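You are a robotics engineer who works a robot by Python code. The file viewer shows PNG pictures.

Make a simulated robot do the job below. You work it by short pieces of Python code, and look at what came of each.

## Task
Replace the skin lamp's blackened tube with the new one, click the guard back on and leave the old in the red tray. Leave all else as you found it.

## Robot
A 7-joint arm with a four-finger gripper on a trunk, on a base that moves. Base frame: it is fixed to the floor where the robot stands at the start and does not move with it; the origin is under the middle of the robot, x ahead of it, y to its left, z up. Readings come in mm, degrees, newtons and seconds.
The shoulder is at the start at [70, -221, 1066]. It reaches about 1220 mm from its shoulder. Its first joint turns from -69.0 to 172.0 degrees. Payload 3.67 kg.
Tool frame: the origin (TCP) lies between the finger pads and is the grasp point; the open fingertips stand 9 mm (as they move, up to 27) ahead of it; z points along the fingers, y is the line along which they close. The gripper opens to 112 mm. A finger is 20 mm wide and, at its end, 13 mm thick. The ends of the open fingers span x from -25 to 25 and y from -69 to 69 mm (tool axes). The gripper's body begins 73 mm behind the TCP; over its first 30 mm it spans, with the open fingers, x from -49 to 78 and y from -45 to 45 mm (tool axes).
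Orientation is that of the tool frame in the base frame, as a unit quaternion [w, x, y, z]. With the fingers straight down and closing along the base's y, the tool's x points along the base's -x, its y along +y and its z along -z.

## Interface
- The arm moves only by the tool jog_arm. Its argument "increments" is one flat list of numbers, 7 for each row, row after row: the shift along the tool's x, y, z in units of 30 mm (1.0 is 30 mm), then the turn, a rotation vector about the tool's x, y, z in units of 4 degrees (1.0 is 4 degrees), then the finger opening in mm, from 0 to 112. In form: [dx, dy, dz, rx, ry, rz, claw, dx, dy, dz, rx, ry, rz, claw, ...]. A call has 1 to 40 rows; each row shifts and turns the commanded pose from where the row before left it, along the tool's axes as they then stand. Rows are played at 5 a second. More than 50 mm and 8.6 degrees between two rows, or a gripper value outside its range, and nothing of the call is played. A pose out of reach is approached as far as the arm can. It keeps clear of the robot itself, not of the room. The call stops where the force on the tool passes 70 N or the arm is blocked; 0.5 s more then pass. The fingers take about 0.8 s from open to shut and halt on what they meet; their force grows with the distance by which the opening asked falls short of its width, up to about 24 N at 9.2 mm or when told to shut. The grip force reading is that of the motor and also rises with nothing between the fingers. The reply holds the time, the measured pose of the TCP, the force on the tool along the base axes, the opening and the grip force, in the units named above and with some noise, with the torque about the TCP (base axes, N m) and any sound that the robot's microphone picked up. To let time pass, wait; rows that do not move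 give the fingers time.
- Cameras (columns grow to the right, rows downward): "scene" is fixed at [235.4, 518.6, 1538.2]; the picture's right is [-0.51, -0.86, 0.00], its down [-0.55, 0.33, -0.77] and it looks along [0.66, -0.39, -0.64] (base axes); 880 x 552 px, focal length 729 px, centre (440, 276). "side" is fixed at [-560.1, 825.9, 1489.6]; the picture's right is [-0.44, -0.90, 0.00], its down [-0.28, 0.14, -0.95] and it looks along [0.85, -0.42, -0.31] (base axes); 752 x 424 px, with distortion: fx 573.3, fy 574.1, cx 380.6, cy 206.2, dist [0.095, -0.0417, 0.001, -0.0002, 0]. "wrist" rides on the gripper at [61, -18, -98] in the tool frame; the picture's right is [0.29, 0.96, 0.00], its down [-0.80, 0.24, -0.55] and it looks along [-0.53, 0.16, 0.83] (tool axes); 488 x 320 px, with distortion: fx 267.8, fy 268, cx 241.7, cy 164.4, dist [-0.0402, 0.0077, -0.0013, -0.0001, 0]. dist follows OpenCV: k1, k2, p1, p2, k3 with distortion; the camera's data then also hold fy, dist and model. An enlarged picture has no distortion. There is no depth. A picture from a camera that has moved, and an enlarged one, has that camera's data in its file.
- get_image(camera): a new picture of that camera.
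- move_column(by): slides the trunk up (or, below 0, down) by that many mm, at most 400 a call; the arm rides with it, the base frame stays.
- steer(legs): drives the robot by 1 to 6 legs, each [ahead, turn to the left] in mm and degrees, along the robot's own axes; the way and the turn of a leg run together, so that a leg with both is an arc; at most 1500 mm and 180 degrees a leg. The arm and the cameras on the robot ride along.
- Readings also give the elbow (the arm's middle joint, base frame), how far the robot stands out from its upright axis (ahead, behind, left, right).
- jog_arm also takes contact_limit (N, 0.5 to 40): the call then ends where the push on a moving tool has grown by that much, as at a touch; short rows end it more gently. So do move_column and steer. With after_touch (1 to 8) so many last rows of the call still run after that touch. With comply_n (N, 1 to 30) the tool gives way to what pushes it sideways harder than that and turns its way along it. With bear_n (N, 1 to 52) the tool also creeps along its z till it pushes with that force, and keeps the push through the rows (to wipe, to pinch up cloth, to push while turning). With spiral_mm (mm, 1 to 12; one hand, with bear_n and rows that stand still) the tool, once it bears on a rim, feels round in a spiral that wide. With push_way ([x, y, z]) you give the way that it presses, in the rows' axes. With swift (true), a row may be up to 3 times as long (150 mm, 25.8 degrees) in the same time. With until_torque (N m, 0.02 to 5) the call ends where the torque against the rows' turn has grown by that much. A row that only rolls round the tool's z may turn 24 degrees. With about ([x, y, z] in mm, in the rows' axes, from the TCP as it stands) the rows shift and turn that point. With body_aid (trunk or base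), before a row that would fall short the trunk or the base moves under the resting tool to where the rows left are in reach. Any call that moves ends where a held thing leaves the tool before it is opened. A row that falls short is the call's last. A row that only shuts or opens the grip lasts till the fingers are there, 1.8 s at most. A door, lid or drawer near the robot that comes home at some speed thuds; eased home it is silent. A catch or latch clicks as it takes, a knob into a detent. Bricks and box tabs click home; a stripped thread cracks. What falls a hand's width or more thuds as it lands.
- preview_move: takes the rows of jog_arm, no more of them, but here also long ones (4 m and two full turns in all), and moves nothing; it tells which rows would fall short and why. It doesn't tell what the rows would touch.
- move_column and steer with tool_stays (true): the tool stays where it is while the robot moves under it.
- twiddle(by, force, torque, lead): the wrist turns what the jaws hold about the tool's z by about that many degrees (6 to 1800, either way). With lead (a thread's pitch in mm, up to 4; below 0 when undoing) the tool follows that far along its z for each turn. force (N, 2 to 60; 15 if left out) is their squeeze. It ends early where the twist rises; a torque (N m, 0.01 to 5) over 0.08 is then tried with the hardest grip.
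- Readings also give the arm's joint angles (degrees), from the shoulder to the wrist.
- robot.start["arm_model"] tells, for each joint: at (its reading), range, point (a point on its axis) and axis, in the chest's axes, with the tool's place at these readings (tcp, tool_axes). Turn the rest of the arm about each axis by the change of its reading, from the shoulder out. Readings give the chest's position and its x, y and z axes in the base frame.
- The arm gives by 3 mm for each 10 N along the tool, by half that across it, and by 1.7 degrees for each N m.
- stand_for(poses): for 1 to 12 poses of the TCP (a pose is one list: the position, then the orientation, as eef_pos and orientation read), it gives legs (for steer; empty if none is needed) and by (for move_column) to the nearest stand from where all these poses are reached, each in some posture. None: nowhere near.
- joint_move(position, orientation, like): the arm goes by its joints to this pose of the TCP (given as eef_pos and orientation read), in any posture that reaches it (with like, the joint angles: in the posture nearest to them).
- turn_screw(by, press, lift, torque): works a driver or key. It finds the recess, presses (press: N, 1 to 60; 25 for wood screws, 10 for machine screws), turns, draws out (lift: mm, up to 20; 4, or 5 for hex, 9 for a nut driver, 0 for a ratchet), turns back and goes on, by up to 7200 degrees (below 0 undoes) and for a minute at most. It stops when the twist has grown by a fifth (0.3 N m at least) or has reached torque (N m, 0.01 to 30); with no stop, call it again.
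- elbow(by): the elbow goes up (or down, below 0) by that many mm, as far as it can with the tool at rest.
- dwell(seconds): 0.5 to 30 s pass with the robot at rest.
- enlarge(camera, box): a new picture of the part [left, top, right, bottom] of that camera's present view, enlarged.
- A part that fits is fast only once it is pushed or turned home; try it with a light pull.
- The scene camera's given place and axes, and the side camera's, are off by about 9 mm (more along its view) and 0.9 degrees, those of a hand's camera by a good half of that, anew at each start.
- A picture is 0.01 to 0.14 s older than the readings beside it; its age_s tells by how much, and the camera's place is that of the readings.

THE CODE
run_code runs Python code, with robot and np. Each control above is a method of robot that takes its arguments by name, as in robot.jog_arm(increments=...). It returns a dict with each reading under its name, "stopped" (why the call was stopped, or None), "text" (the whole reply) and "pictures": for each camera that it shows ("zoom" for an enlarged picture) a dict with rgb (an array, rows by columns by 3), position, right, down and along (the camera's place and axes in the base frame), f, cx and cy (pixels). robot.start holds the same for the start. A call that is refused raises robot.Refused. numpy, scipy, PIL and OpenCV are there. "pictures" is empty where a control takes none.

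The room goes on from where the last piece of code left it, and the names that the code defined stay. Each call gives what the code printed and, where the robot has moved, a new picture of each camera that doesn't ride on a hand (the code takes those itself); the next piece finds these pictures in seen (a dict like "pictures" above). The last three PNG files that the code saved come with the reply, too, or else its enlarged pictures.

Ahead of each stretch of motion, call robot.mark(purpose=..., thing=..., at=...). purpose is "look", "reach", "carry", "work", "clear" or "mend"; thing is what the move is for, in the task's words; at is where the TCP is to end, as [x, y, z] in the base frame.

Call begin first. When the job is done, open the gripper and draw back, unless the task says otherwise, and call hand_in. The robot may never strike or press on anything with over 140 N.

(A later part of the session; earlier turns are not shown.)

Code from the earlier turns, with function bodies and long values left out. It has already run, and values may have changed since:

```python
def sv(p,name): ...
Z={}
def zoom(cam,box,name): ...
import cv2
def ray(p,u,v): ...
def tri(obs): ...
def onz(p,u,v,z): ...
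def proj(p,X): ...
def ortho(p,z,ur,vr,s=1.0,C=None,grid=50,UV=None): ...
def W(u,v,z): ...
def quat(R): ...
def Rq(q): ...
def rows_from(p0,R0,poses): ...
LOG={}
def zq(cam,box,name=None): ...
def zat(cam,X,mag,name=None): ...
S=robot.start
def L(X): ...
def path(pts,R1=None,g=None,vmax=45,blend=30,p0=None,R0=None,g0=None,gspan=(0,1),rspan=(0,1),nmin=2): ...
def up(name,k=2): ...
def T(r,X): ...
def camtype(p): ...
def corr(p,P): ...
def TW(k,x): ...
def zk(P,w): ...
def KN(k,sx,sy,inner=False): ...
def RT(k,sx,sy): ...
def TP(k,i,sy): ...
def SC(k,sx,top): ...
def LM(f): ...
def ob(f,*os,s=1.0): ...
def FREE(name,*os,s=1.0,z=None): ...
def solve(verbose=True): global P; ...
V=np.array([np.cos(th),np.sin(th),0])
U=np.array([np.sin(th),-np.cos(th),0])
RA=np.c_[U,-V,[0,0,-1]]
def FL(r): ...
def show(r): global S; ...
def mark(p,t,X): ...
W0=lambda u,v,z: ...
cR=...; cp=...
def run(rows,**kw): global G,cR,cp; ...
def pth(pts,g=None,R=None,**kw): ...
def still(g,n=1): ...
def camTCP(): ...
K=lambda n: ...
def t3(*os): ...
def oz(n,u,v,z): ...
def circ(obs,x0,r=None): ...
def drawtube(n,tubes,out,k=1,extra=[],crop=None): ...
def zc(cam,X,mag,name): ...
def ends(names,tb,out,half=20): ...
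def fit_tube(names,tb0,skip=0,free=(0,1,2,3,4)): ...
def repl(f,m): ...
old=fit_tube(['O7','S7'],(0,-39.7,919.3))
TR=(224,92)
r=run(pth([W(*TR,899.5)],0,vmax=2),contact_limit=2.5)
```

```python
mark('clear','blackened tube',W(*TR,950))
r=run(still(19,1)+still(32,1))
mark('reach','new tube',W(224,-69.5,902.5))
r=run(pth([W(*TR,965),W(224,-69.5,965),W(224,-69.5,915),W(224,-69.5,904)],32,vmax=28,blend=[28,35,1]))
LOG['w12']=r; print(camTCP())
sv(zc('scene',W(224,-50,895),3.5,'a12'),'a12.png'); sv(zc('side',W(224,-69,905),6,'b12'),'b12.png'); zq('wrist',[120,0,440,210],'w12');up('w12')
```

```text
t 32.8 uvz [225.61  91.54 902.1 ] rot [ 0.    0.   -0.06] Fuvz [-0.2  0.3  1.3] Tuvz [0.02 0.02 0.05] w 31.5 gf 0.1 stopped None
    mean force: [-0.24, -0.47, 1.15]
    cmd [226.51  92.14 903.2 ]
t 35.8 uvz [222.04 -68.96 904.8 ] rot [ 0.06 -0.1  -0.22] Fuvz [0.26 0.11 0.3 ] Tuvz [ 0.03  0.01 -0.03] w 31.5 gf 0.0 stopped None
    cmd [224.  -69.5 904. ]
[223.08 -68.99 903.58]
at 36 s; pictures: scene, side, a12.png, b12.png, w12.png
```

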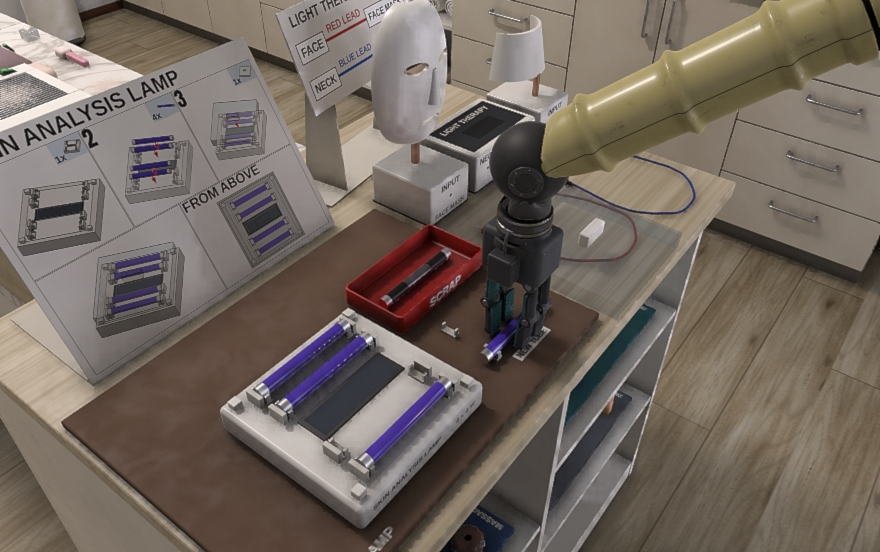

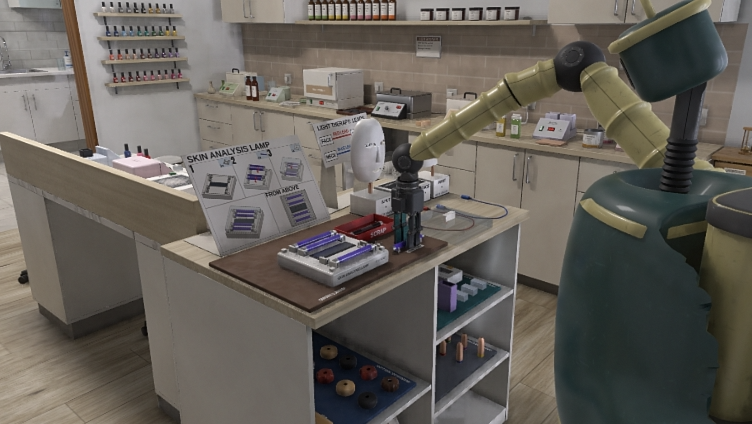

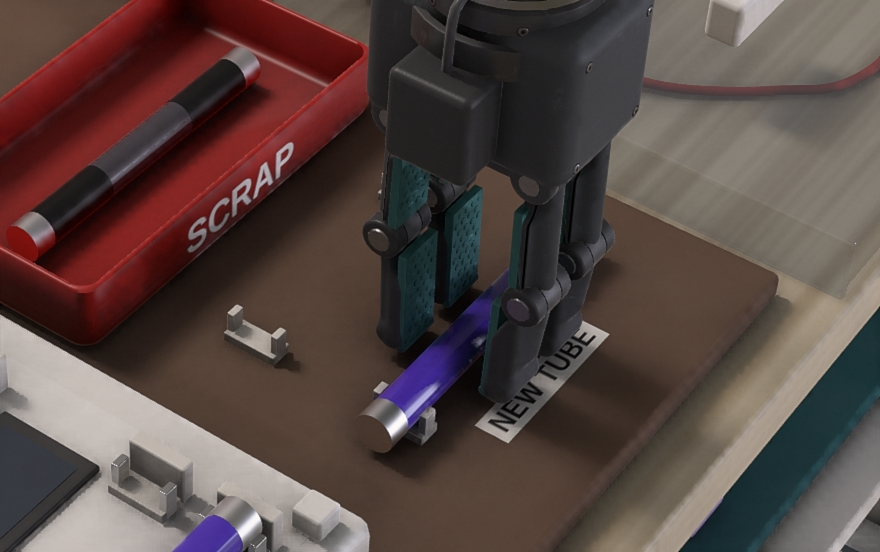

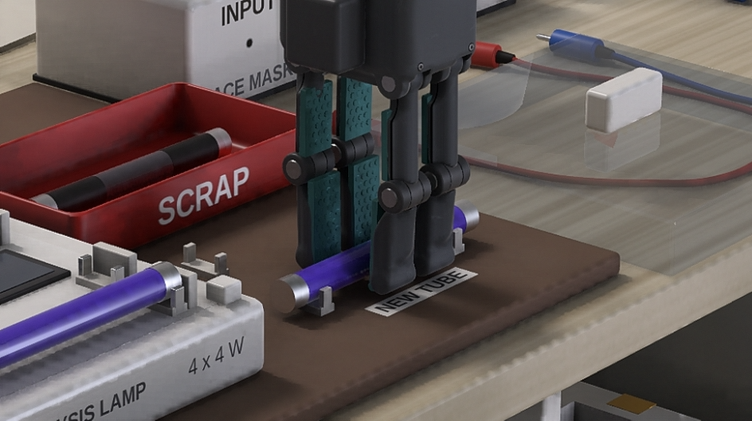

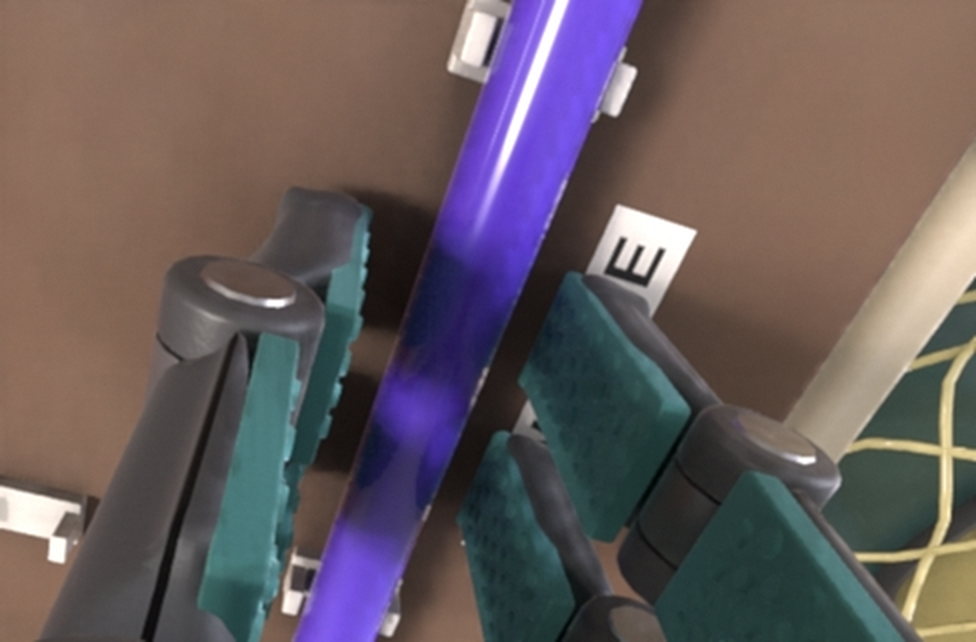

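```python
sv(zc('scene',W(0,-40,915),5,'E12'),'E12.png')
r=run(still(20,1)+still(0,3)); print(camTCP())
assert 13<r['gripper_width']<17.5
mark('carry','new tube',W(0,-40,941))
r=run(pth([W(224,-69.5,985),W(0.3,-40.5,985),W(0.3,-40.5,956)],0,vmax=32,blend=[30,22])); LOG['w13']=r; print(camTCP())
sv(zc('scene',W(0,-40,930),4,'a13'),'a13.png'); zc('side',W(0,-40,945),6,'b13'); zq('wrist',[120,0,440,210],'w13');up('w13')
tb=fit_tube(['a13','b13'],(0,-39.5,935),skip=30); print(tb,'target',old)
ends(['a13','b13'],tb,'x1.png',half=28)
```

```text
t 37.1 uvz [222.34 -68.76 904.3 ] rot [-0.16  0.03 -0.06] Fuvz [-0.84 -1.49  0.  ] Tuvz [-0.01 -0.01  0.06] w 15.5 gf 23.3 stopped None
    mean force: [-0.68, 0.08, 0.05]
    cmd [224.  -69.5 904. ]
[223.21 -69.35 903.28]
t 40.4 uvz [  1.79 -41.87 956.1 ] rot [-0.1  -0.06 -0.22] Fuvz [-1.01 -0.34 -0.2 ] Tuvz [-0.03  0.02  0.02] w 15.5 gf 24.1 stopped None
    cmd [  0.3 -40.5 956. ]
[  0.95 -41.09 955.46]
[  0.84 -40.96 936.69  -0.13   0.07] target [ -0.44 -39.29 919.51  -0.01   0.01]
at 40 s; pictures: scene, side, a13.png, w13.png, x1.png
```

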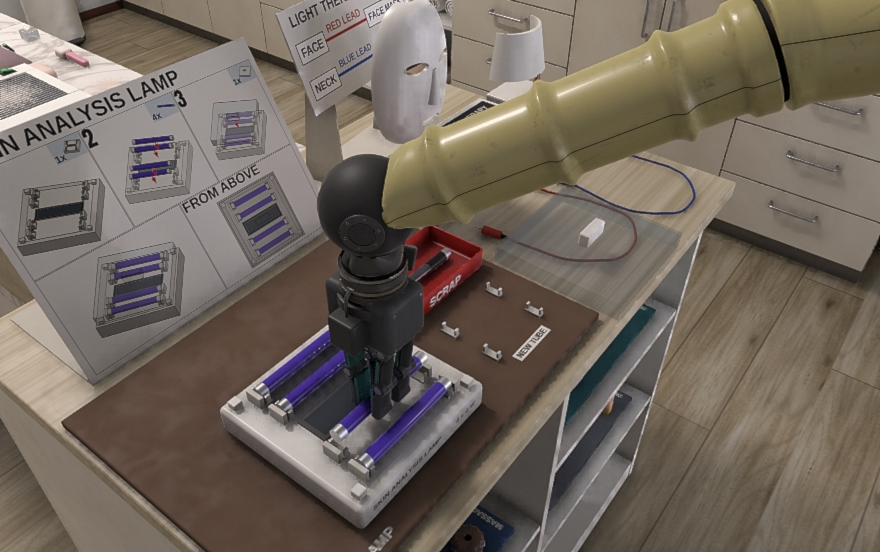

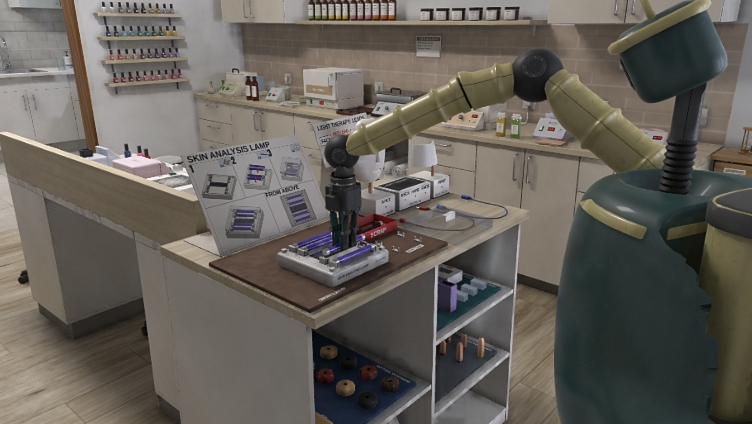

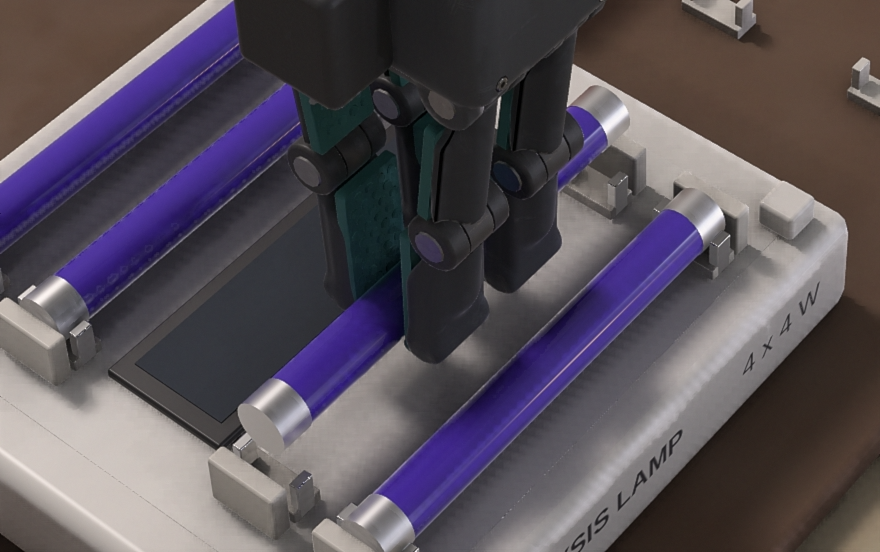

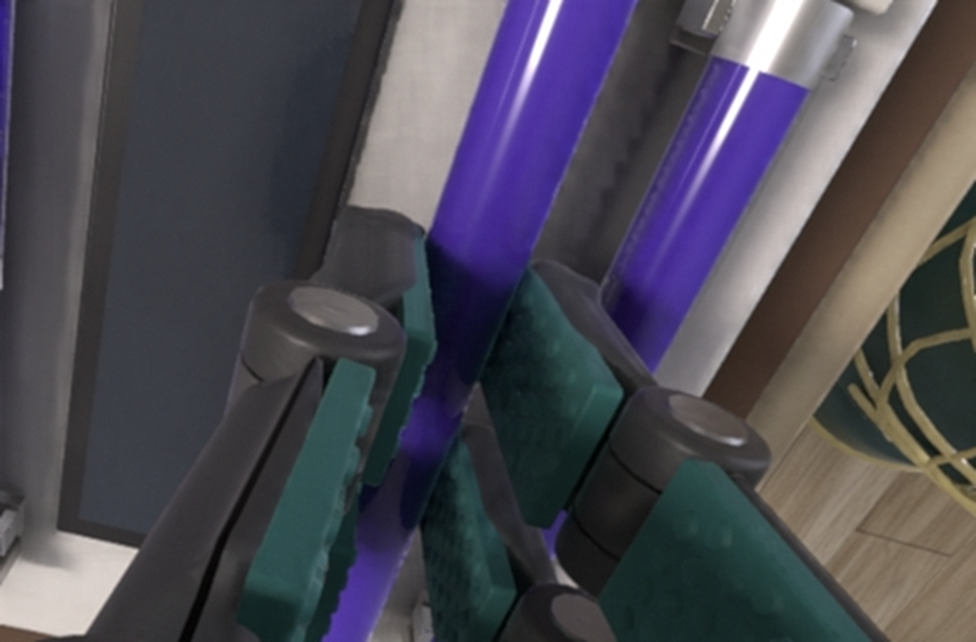

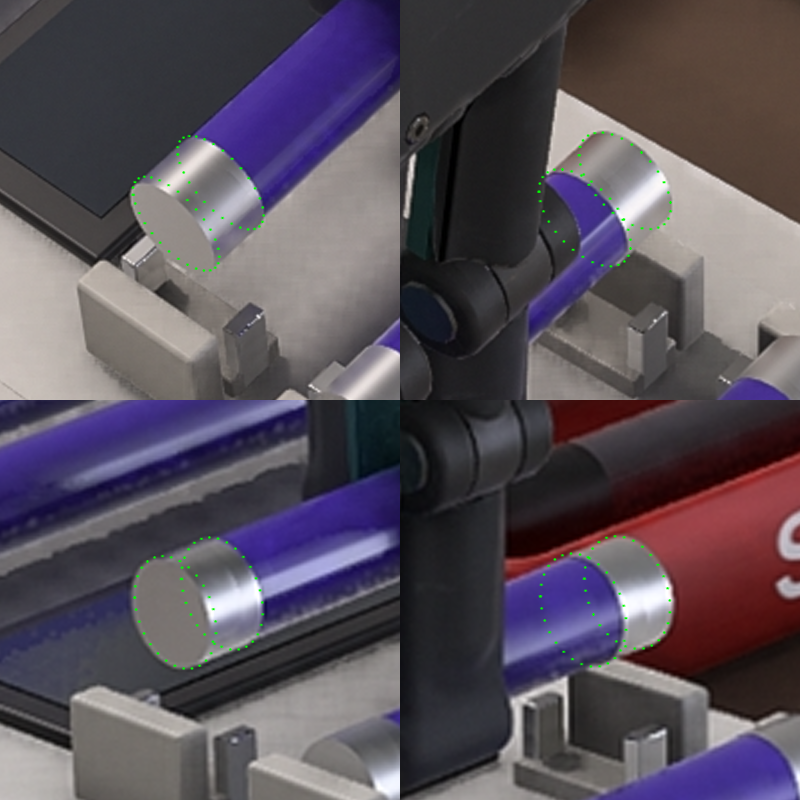

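```python
r=run(pth([W(-0.8,-39.2,953),W(-0.8,-39.2,940)],0,vmax=2.5,blend=1),contact_limit=4); print(camTCP())
sv(zc('scene',W(0,-40,930),4,'a14'),'a14.png'); zc('side',W(0,-40,945),6,'b14')
tb=fit_tube(['a14','b14'],camTCP()+[0,0,-18.8],skip=30); print(tb,'target',old)
ends(['a14','b14'],tb,'x1.png',half=22)
```

```text
t 42.7 uvz [ -2.41 -39.47 940.2 ] rot [ 0.06 -0.1  -0.22] Fuvz [ 0.55 -0.23 -1.4 ] Tuvz [ 0.05 -0.02 -0.02] w 15.5 gf 23.7 stopped None
    cmd [ -0.8 -39.2 940. ]
[ -1.45 -39.69 939.88]
[ -1.53 -39.94 919.7   -0.14   0.  ] target [ -0.44 -39.29 919.51  -0.01   0.01]
at 43 s; pictures: scene, side, a14.png, x1.png
```

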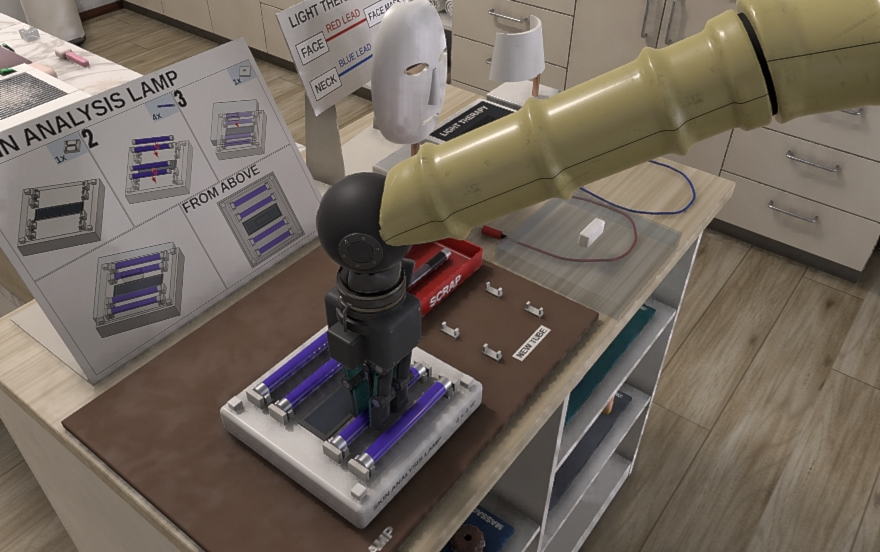

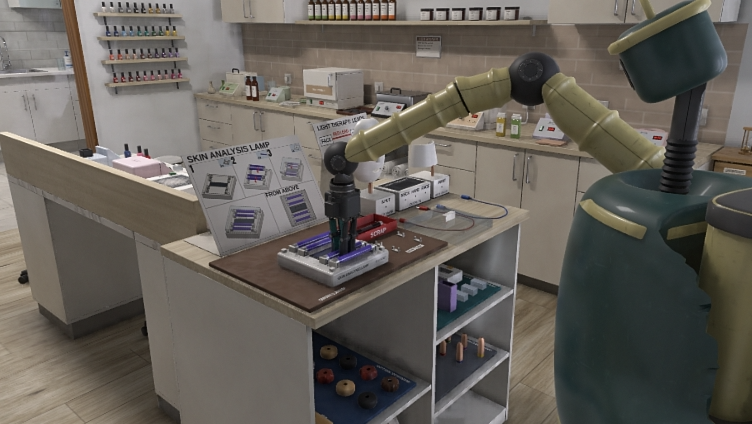

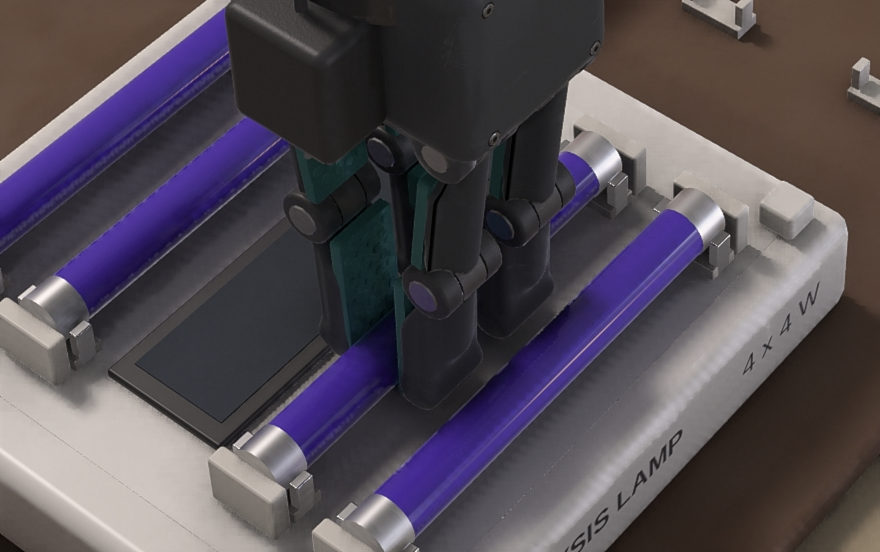

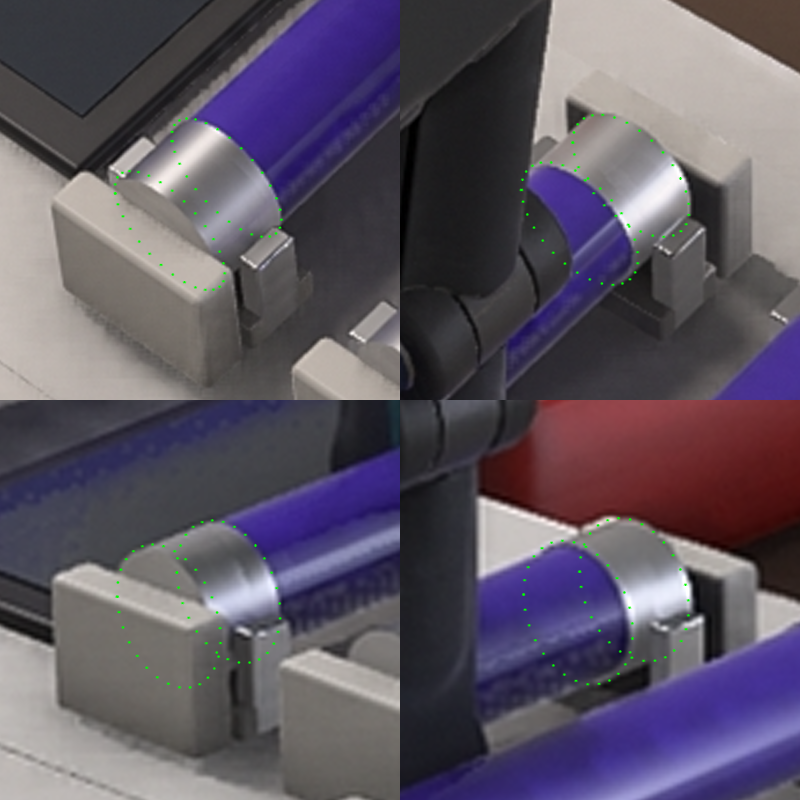

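```python
mark('work','new tube',W(-0.3,-39.2,938.5))
r=run(pth([W(-0.3,-39.2,935.0)],0,vmax=1.3),contact_limit=16); print(camTCP())
sv(zc('scene',W(0,-40,930),4,'a15'),'a15.png'); zc('side',W(0,-40,945),6,'b15')
tb=fit_tube(['a15','b15'],old[:3],skip=30); print(tb,'target',fit_tube(['a9','b9'],old[:3],skip=30))
```

```text
t 44.0 uvz [ -2.15 -39.36 940.3 ] rot [-0.16  0.03 -0.22] Fuvz [-0.49 -4.56  9.3 ] Tuvz [-0.08 -0.02  0.03] w 15.5 gf 24.1 stopped None
    heard: snap
    cmd [ -0.3 -39.2 935. ]
[ -1.37 -39.87 940.08]
[ -1.21 -39.99 919.94  -0.17   0.05] target [ -1.02 -39.83 919.73   0.36  -0.19]
at 44 s; pictures: scene, side, a15.png
```

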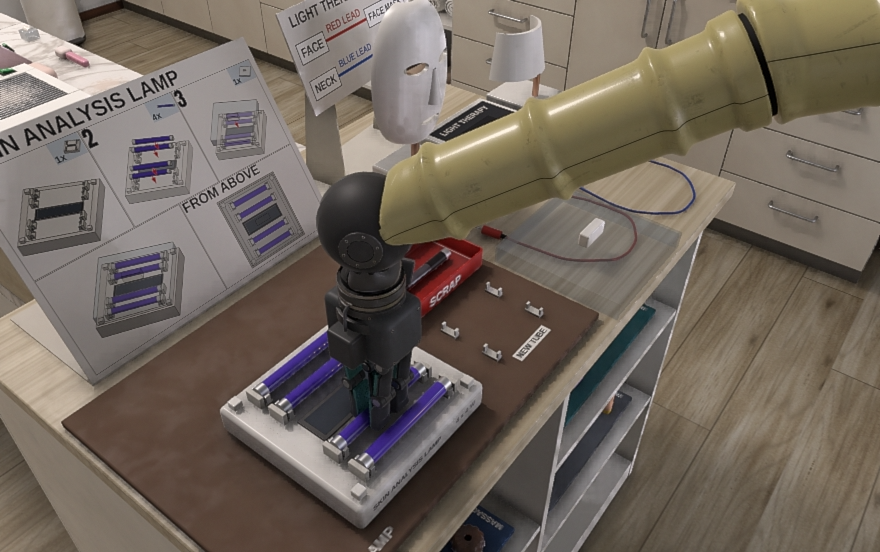

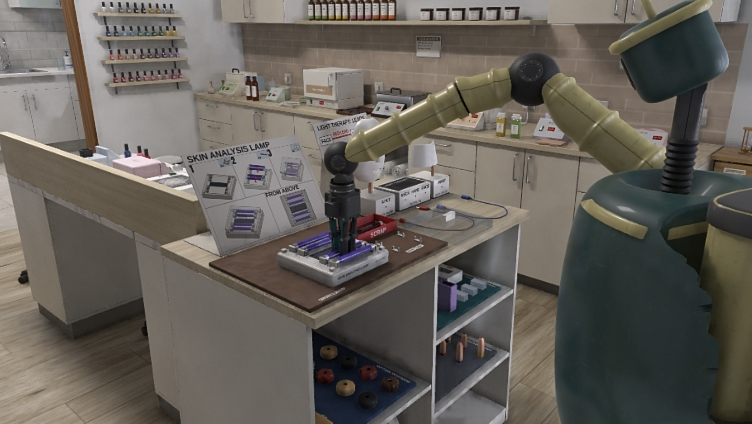

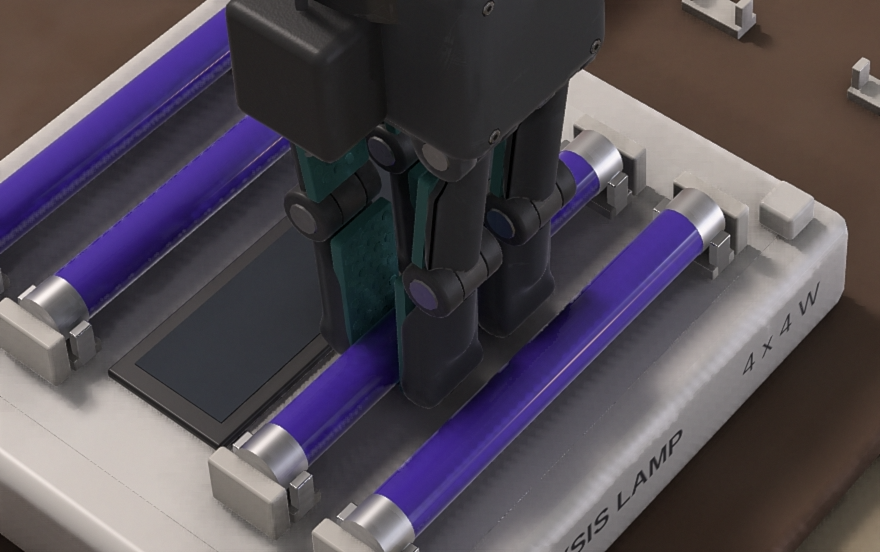

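```python
r=run(pth([W(-0.8,-39.7,941.6)],0,vmax=3)+still(0,2)); print(camTCP())
```

```text
t 45.2 uvz [ -2.81 -38.87 943.9 ] rot [ 0.06 -0.1  -0.22] Fuvz [ 0.09 -0.04  0.6 ] Tuvz [-0.01  0.    0.02] w 15.5 gf 24.0 stopped None
    mean force: [-1.48, -1.23, -1.46]
    heard: pop
    cmd [ -0.8 -39.7 941.6]
[ -4.39 -38.68 943.28]
at 45 s; pictures: scene, side
```

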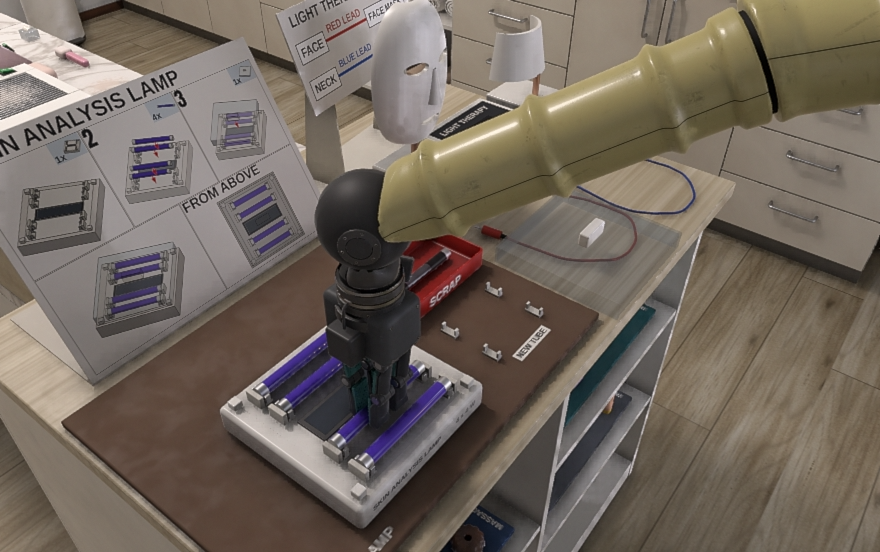

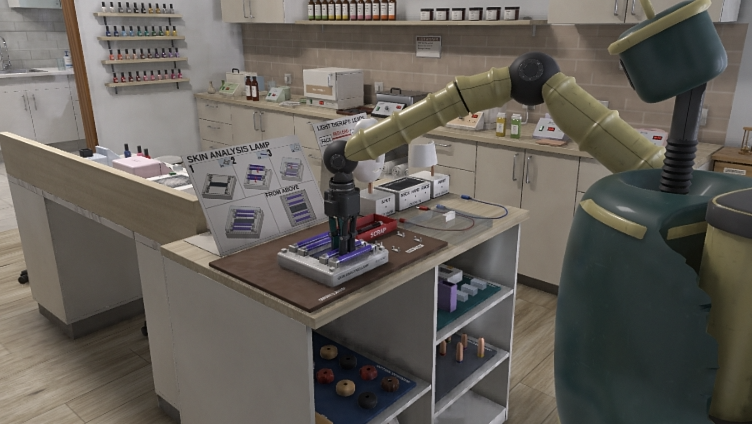

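```python
sv(zc('scene',W(0,-40,930),4,'a16'),'a16.png'); zc('side',W(0,-40,945),6,'b16')
tb=fit_tube(['a16','b16'],camTCP()+[1,0,-20],skip=30); print(tb)
ends(['a16','b16'],tb,'x1.png',half=22)
def shift(n1,n2,box):
    x0,y0,x1,y1=box; A=cv2.cvtColor(Z[n1]['rgb'],cv2.COLOR_RGB2GRAY); B=cv2.cvtColor(Z[n2]['rgb'],cv2.COLOR_RGB2GRAY)
    m=cv2.matchTemplate(B,A[y0:y1,x0:x1],cv2.TM_CCOEFF_NORMED); _,s,_,(x,y)=cv2.minMaxLoc(m)
    sub=lambda a,b,c:(a-c)/(2*(a-2*b+c))
    return round(float(x+sub(*m[y,x-1:x+2])-x0),2),round(float(y+sub(*m[y-1:y+2,x])-y0),2),round(s,2)
print('lamp',shift('a9','a16',(740,170,850,260)),shift('a9','a16',(20,270,170,400)))
print('hand',shift('a15','a16',(285,190,340,245)),shift('b15','b16',(350,170,410,225)))
print(S['text'])
```

```text
[ -1.59 -38.98 922.77  -0.16   0.01]
lamp (-0.05, 0.01, 1.0) (-0.11, -0.06, 1.0)
hand (-4.43, -7.91, 0.97) (-2.19, -6.89, 0.97)
time_s: 45.2
eef_pos: [720.0, 310.9, 943.9]
orientation: [0.0, 0.831, -0.556, 0.001]
wrist_force: [0.0, -0.1, 0.6]
mean force: [-1.48, -1.23, -1.46]
torque: [0.0, 0.01, 0.02]
gripper_width: 15.5
grasp_force: 24.0
joint angles: [129.7, -16.6, 45.9, 73.3, -28.7, -62.5, -55.8]
elbow: [462.9, -43.5, 1361.5]
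joints allow a turn about the tool's z of: [10.0, -130.0]
trunk travel left (down, up): [-514.0, 326.0]
robot x, y, heading: [2.7, -2.7, -0.1]
stands out: [784.0, 280.0, 377.0, 305.0]
chest position: [0.5, 0.4, 1064.5]
chest axes: [[1.0, 0.0001, 0.0], [-0.0001, 1.0, 0.0], [0.0, 0.0, 1.0]]
heard: pop
at 45 s; pictures: a16.png, x1.png
```

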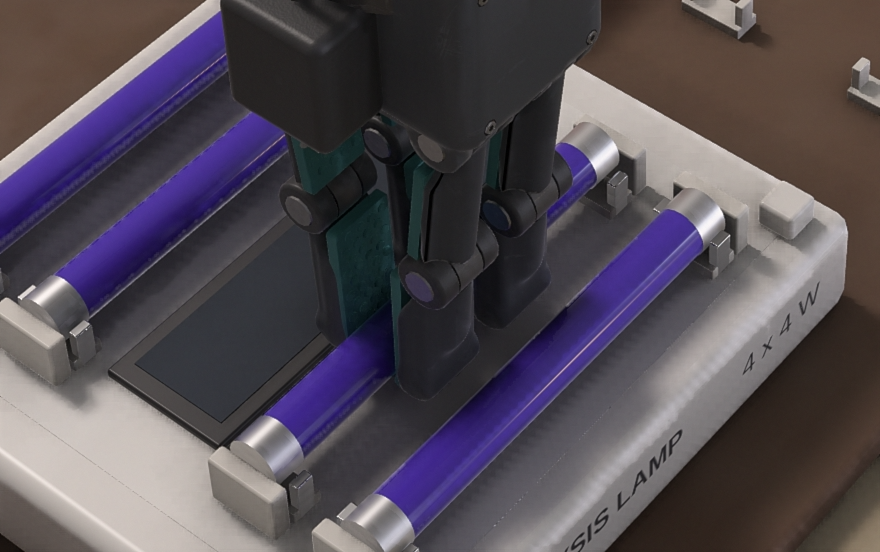

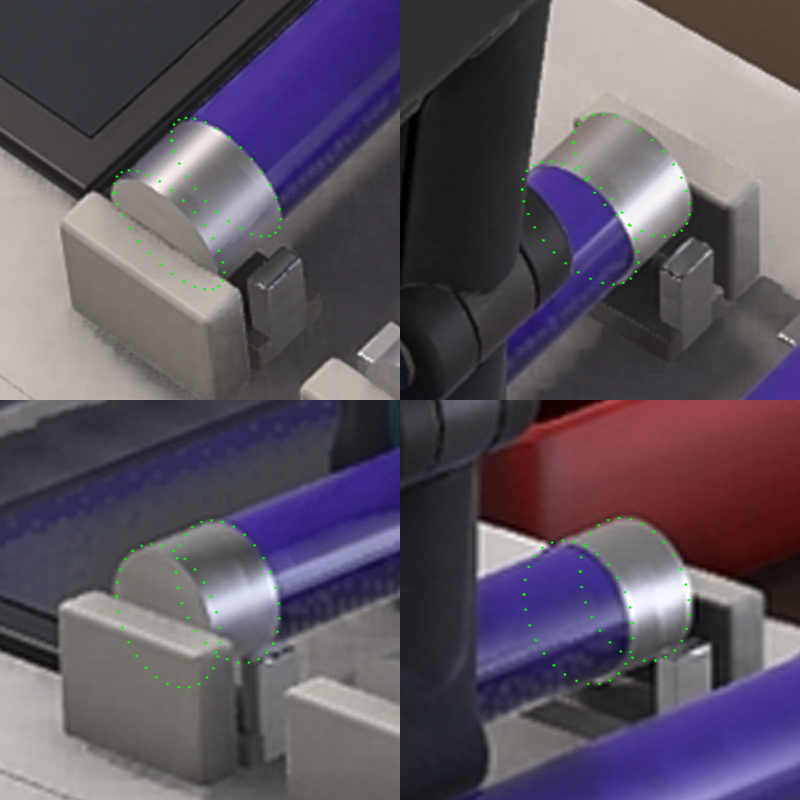

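```python
mark('mend','new tube',W(-0.5,-39.7,940))
r=run(pth([cp+U*0.9-V*0.5+[0,0,11]],0,vmax=5)); print(camTCP())
sv(zc('scene',W(0,-40,930),4,'a17'),'a17.png'); zc('side',W(0,-40,945),6,'b17')
tb=fit_tube(['a17','b17'],camTCP()+[0,0,-20],skip=30); print(tb)
```

```text
t 46.1 uvz [ -1.74 -39.42 953.5 ] rot [ 0.    0.   -0.22] Fuvz [-0.08 -0.72  1.1 ] Tuvz [ 0.    0.   -0.03] w 15.5 gf 23.7 stopped None
    cmd [  0.1 -40.2 952.6]
[ -1.28 -40.04 953.3 ]
[  0.05 -39.43 932.42  -0.52   0.13]
at 46 s; pictures: scene, side, a17.png
```

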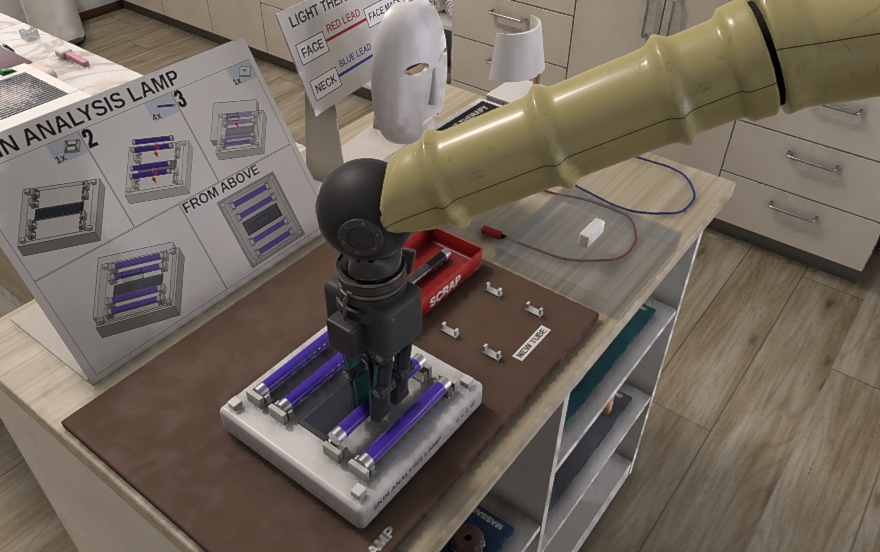

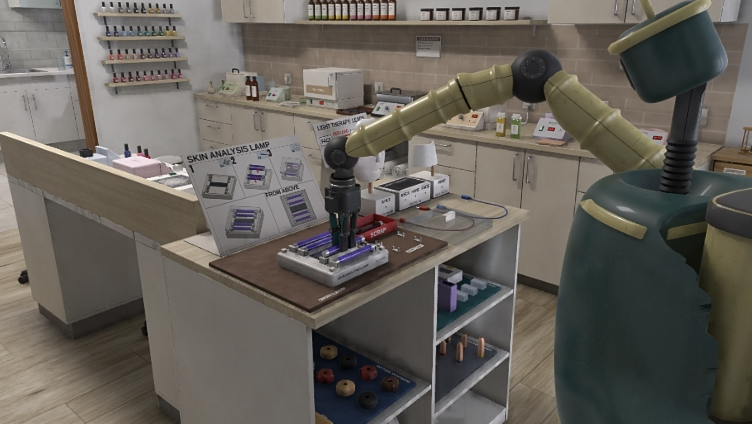

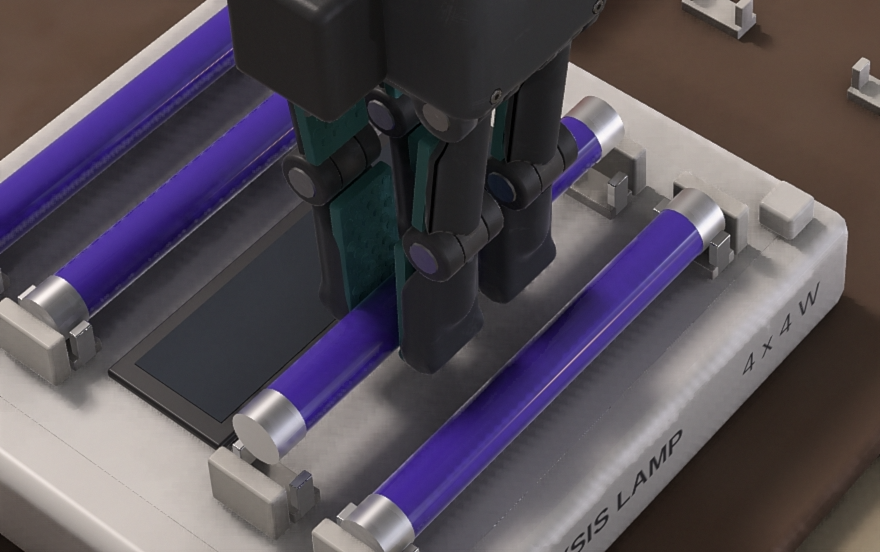

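```python
mark('work','new tube',W(-0.5,-39.7,940))
rows=rows_from(cp,cR,[(W(-0.4,-40.2,z),RA,0) for z in (951,948.5,946,943.5,941.5,940,938.5,937,935.5,934.3,933.5)])
r=run(rows,contact_limit=18); print(camTCP())
sv(zc('scene',W(0,-40,930),4,'a18'),'a18.png'); zc('side',W(0,-40,945),6,'b18')
tb=fit_tube(['a18','b18'],camTCP()+[0,0,-20],skip=30); print(tb)
```

```text
t 48.5 uvz [ -1.83 -39.39 940.7 ] rot [ 0.    0.   -0.22] Fuvz [-1.46  0.39 10.6 ] Tuvz [-0.1  -0.02  0.  ] w 15.5 gf 24.1 stopped None
    heard: snap
    cmd [ -0.4 -40.2 933.5]
[ -2.34 -39.71 938.5 ]
[ -1.09 -40.   919.95  -0.08   0.04]
at 49 s; pictures: scene, side, a18.png
```

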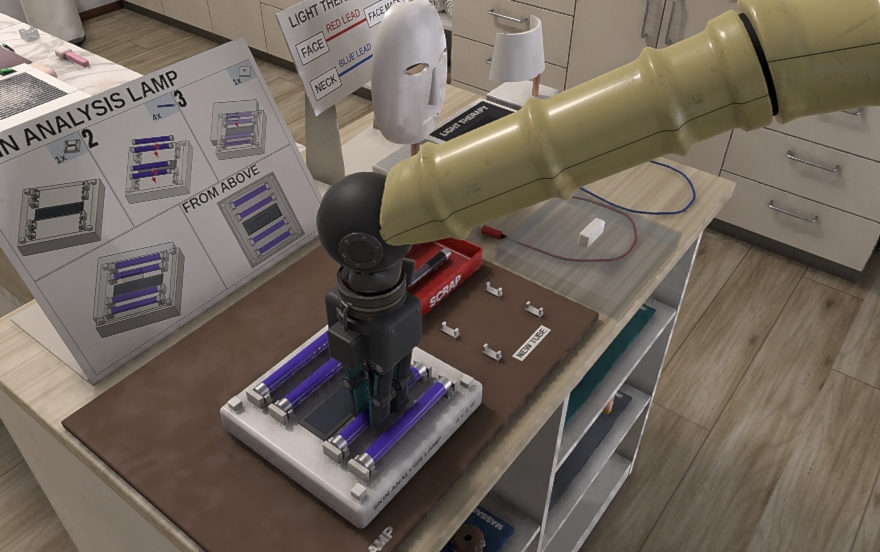

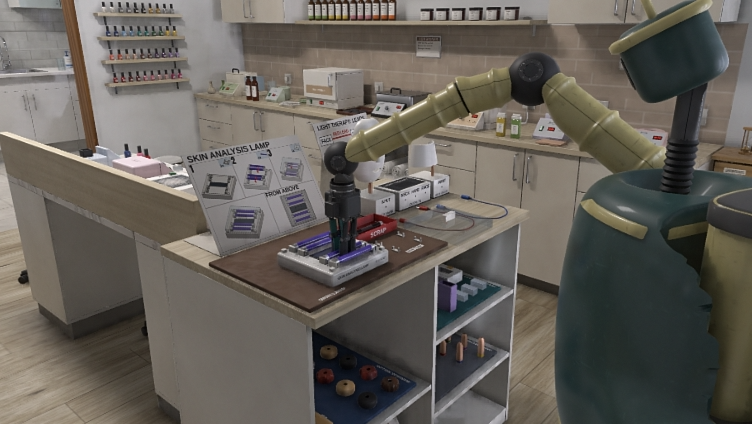

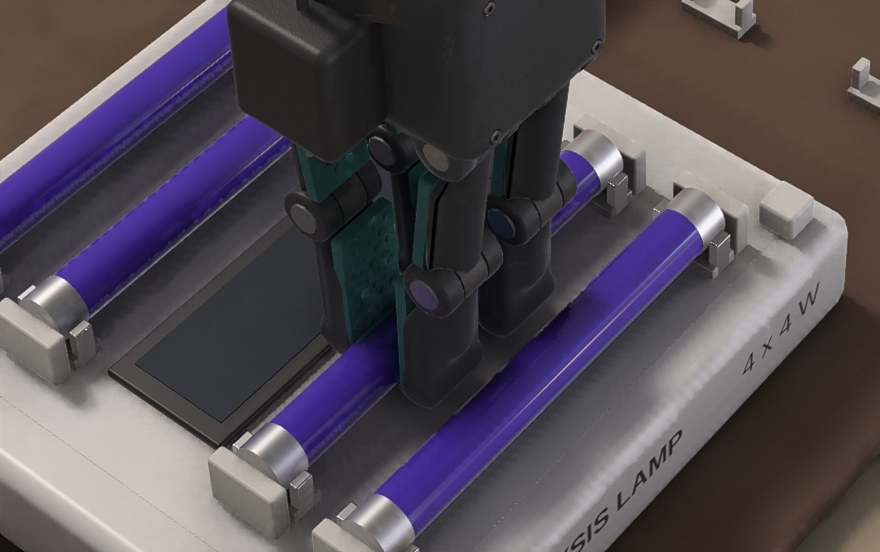

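```python
r=run(pth([W(-0.6,-40.1,938.5)],0,vmax=2)+still(0,2)); print(camTCP())
```

```text
t 49.8 uvz [ -1.92 -39.35 940.7 ] rot [-0.1  -0.06 -0.22] Fuvz [ 3.47 -1.56 -0.4 ] Tuvz [-0.02 -0.01  0.06] w 15.5 gf 24.1 stopped None
    mean force: [-1.35, -3.88, 0.87]
    cmd [ -0.6 -40.1 938.5]
[ -2.47 -39.67 938.56]
at 50 s; pictures: scene, side
```

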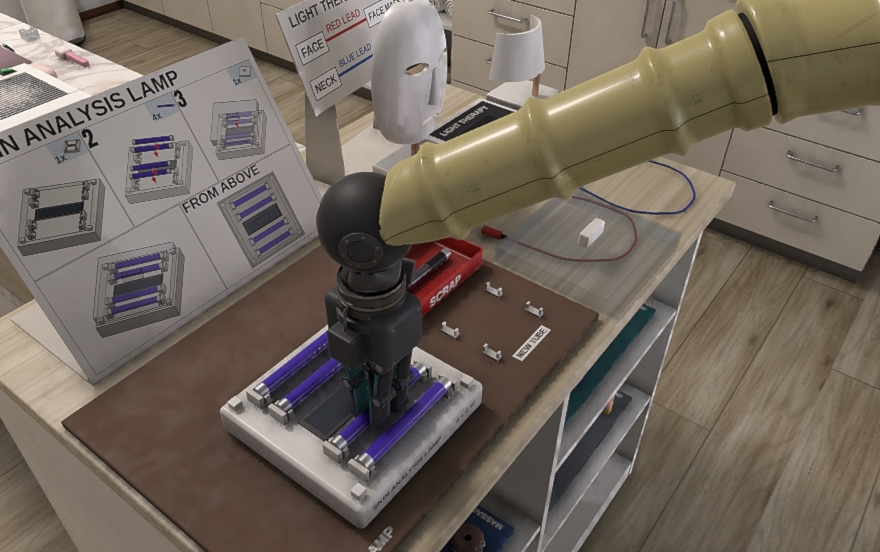

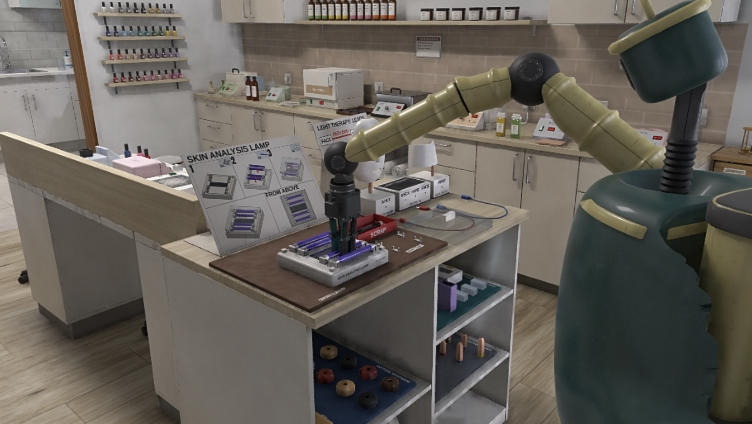

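```python
r=run(pth([W(-0.1,-40.4,939.7)],0,vmax=2,nmin=1)+still(0,3)); print(camTCP())
zc('scene',W(0,-40,930),4,'a19'); print('tube ends',shift('a18','a19',(240,420,310,470)),shift('a18','a19',(570,130,622,175)))
```

```text
t 50.7 uvz [ -1.87 -39.48 940.7 ] rot [ 0.06 -0.1  -0.22] Fuvz [ 2.79  0.46 -2.9 ] Tuvz [0. 0. 0.] w 15.5 gf 23.8 stopped None
    mean force: [1.44, -2.19, -2.3]
    cmd [ -0.1 -40.4 939.7]
[ -2.36 -39.53 938.48]
tube ends (-0.04, 0.09, 1.0) (-0.12, -0.08, 1.0)
at 51 s; pictures: scene, side, 155_zoom.png
```

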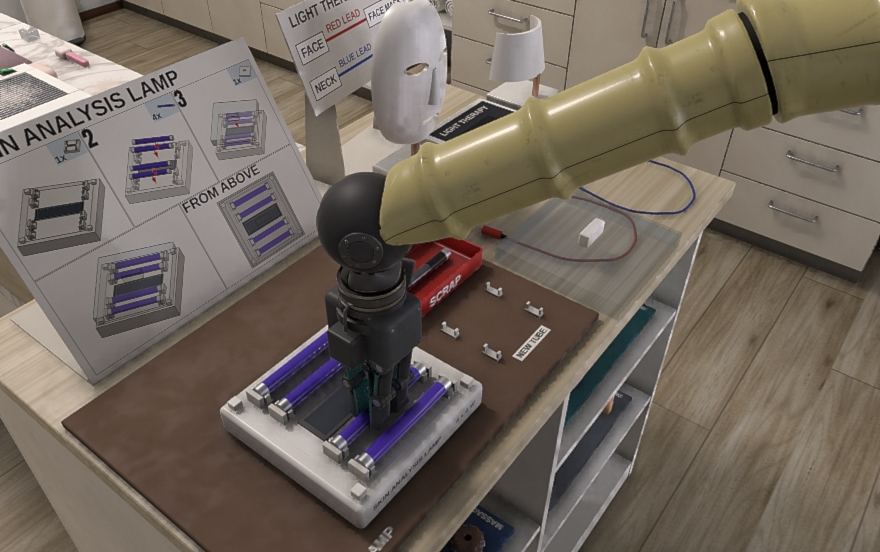

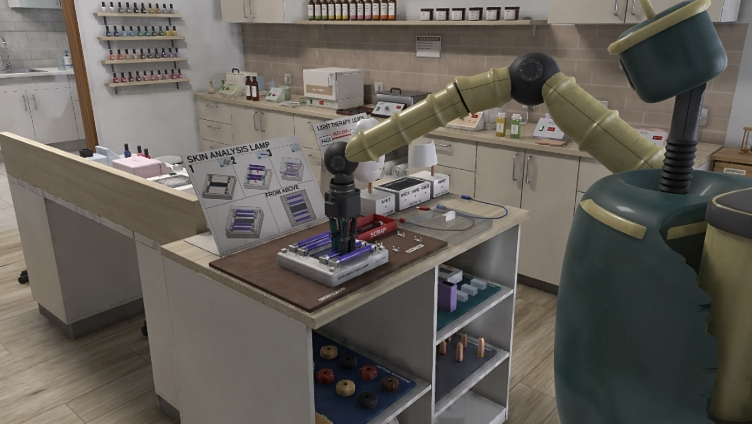

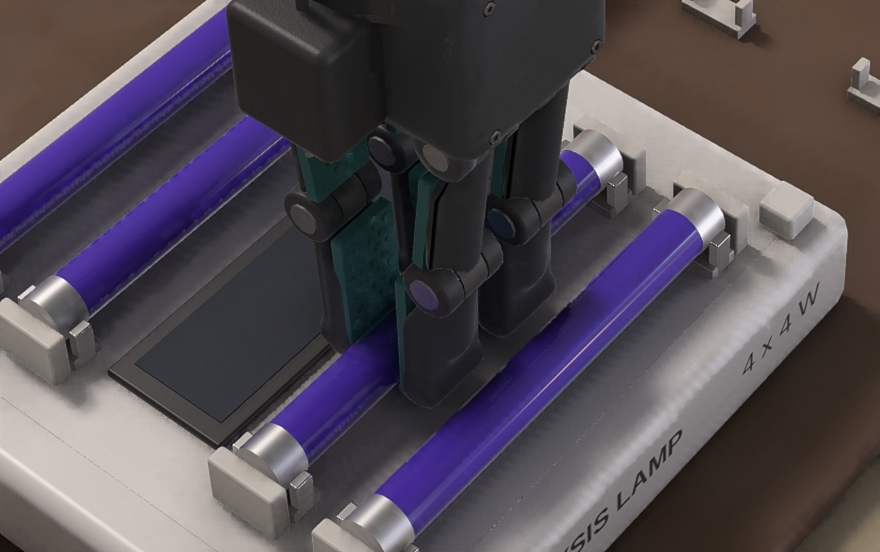

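```python
mark('clear','new tube',W(0,-40,985))
r=run(pth([cp+[0,0,-0.8]],23,g0=23,nmin=1)+still(23,1)); print(camTCP())
sv(zc('scene',W(440,-60,895),3.2,'k1'),'k1.png'); sv(zc('side',W(440,-60,895),6,'k2'),'k2.png'); sv(zc('scene',W(440,-60,900),10,'k3'),'k3.png')
```

```text
t 51.6 uvz [ -2.29 -39.19 940.5 ] rot [-0.1  -0.06 -0.22] Fuvz [-0.35  0.47  0.3 ] Tuvz [-0.02  0.01  0.01] w 22.9 gf 0.1 stopped None
    cmd [ -0.1 -40.4 938.9]
[ -3.5  -40.32 939.66]
at 52 s; pictures: scene, side, k1.png, k2.png, k3.png
```

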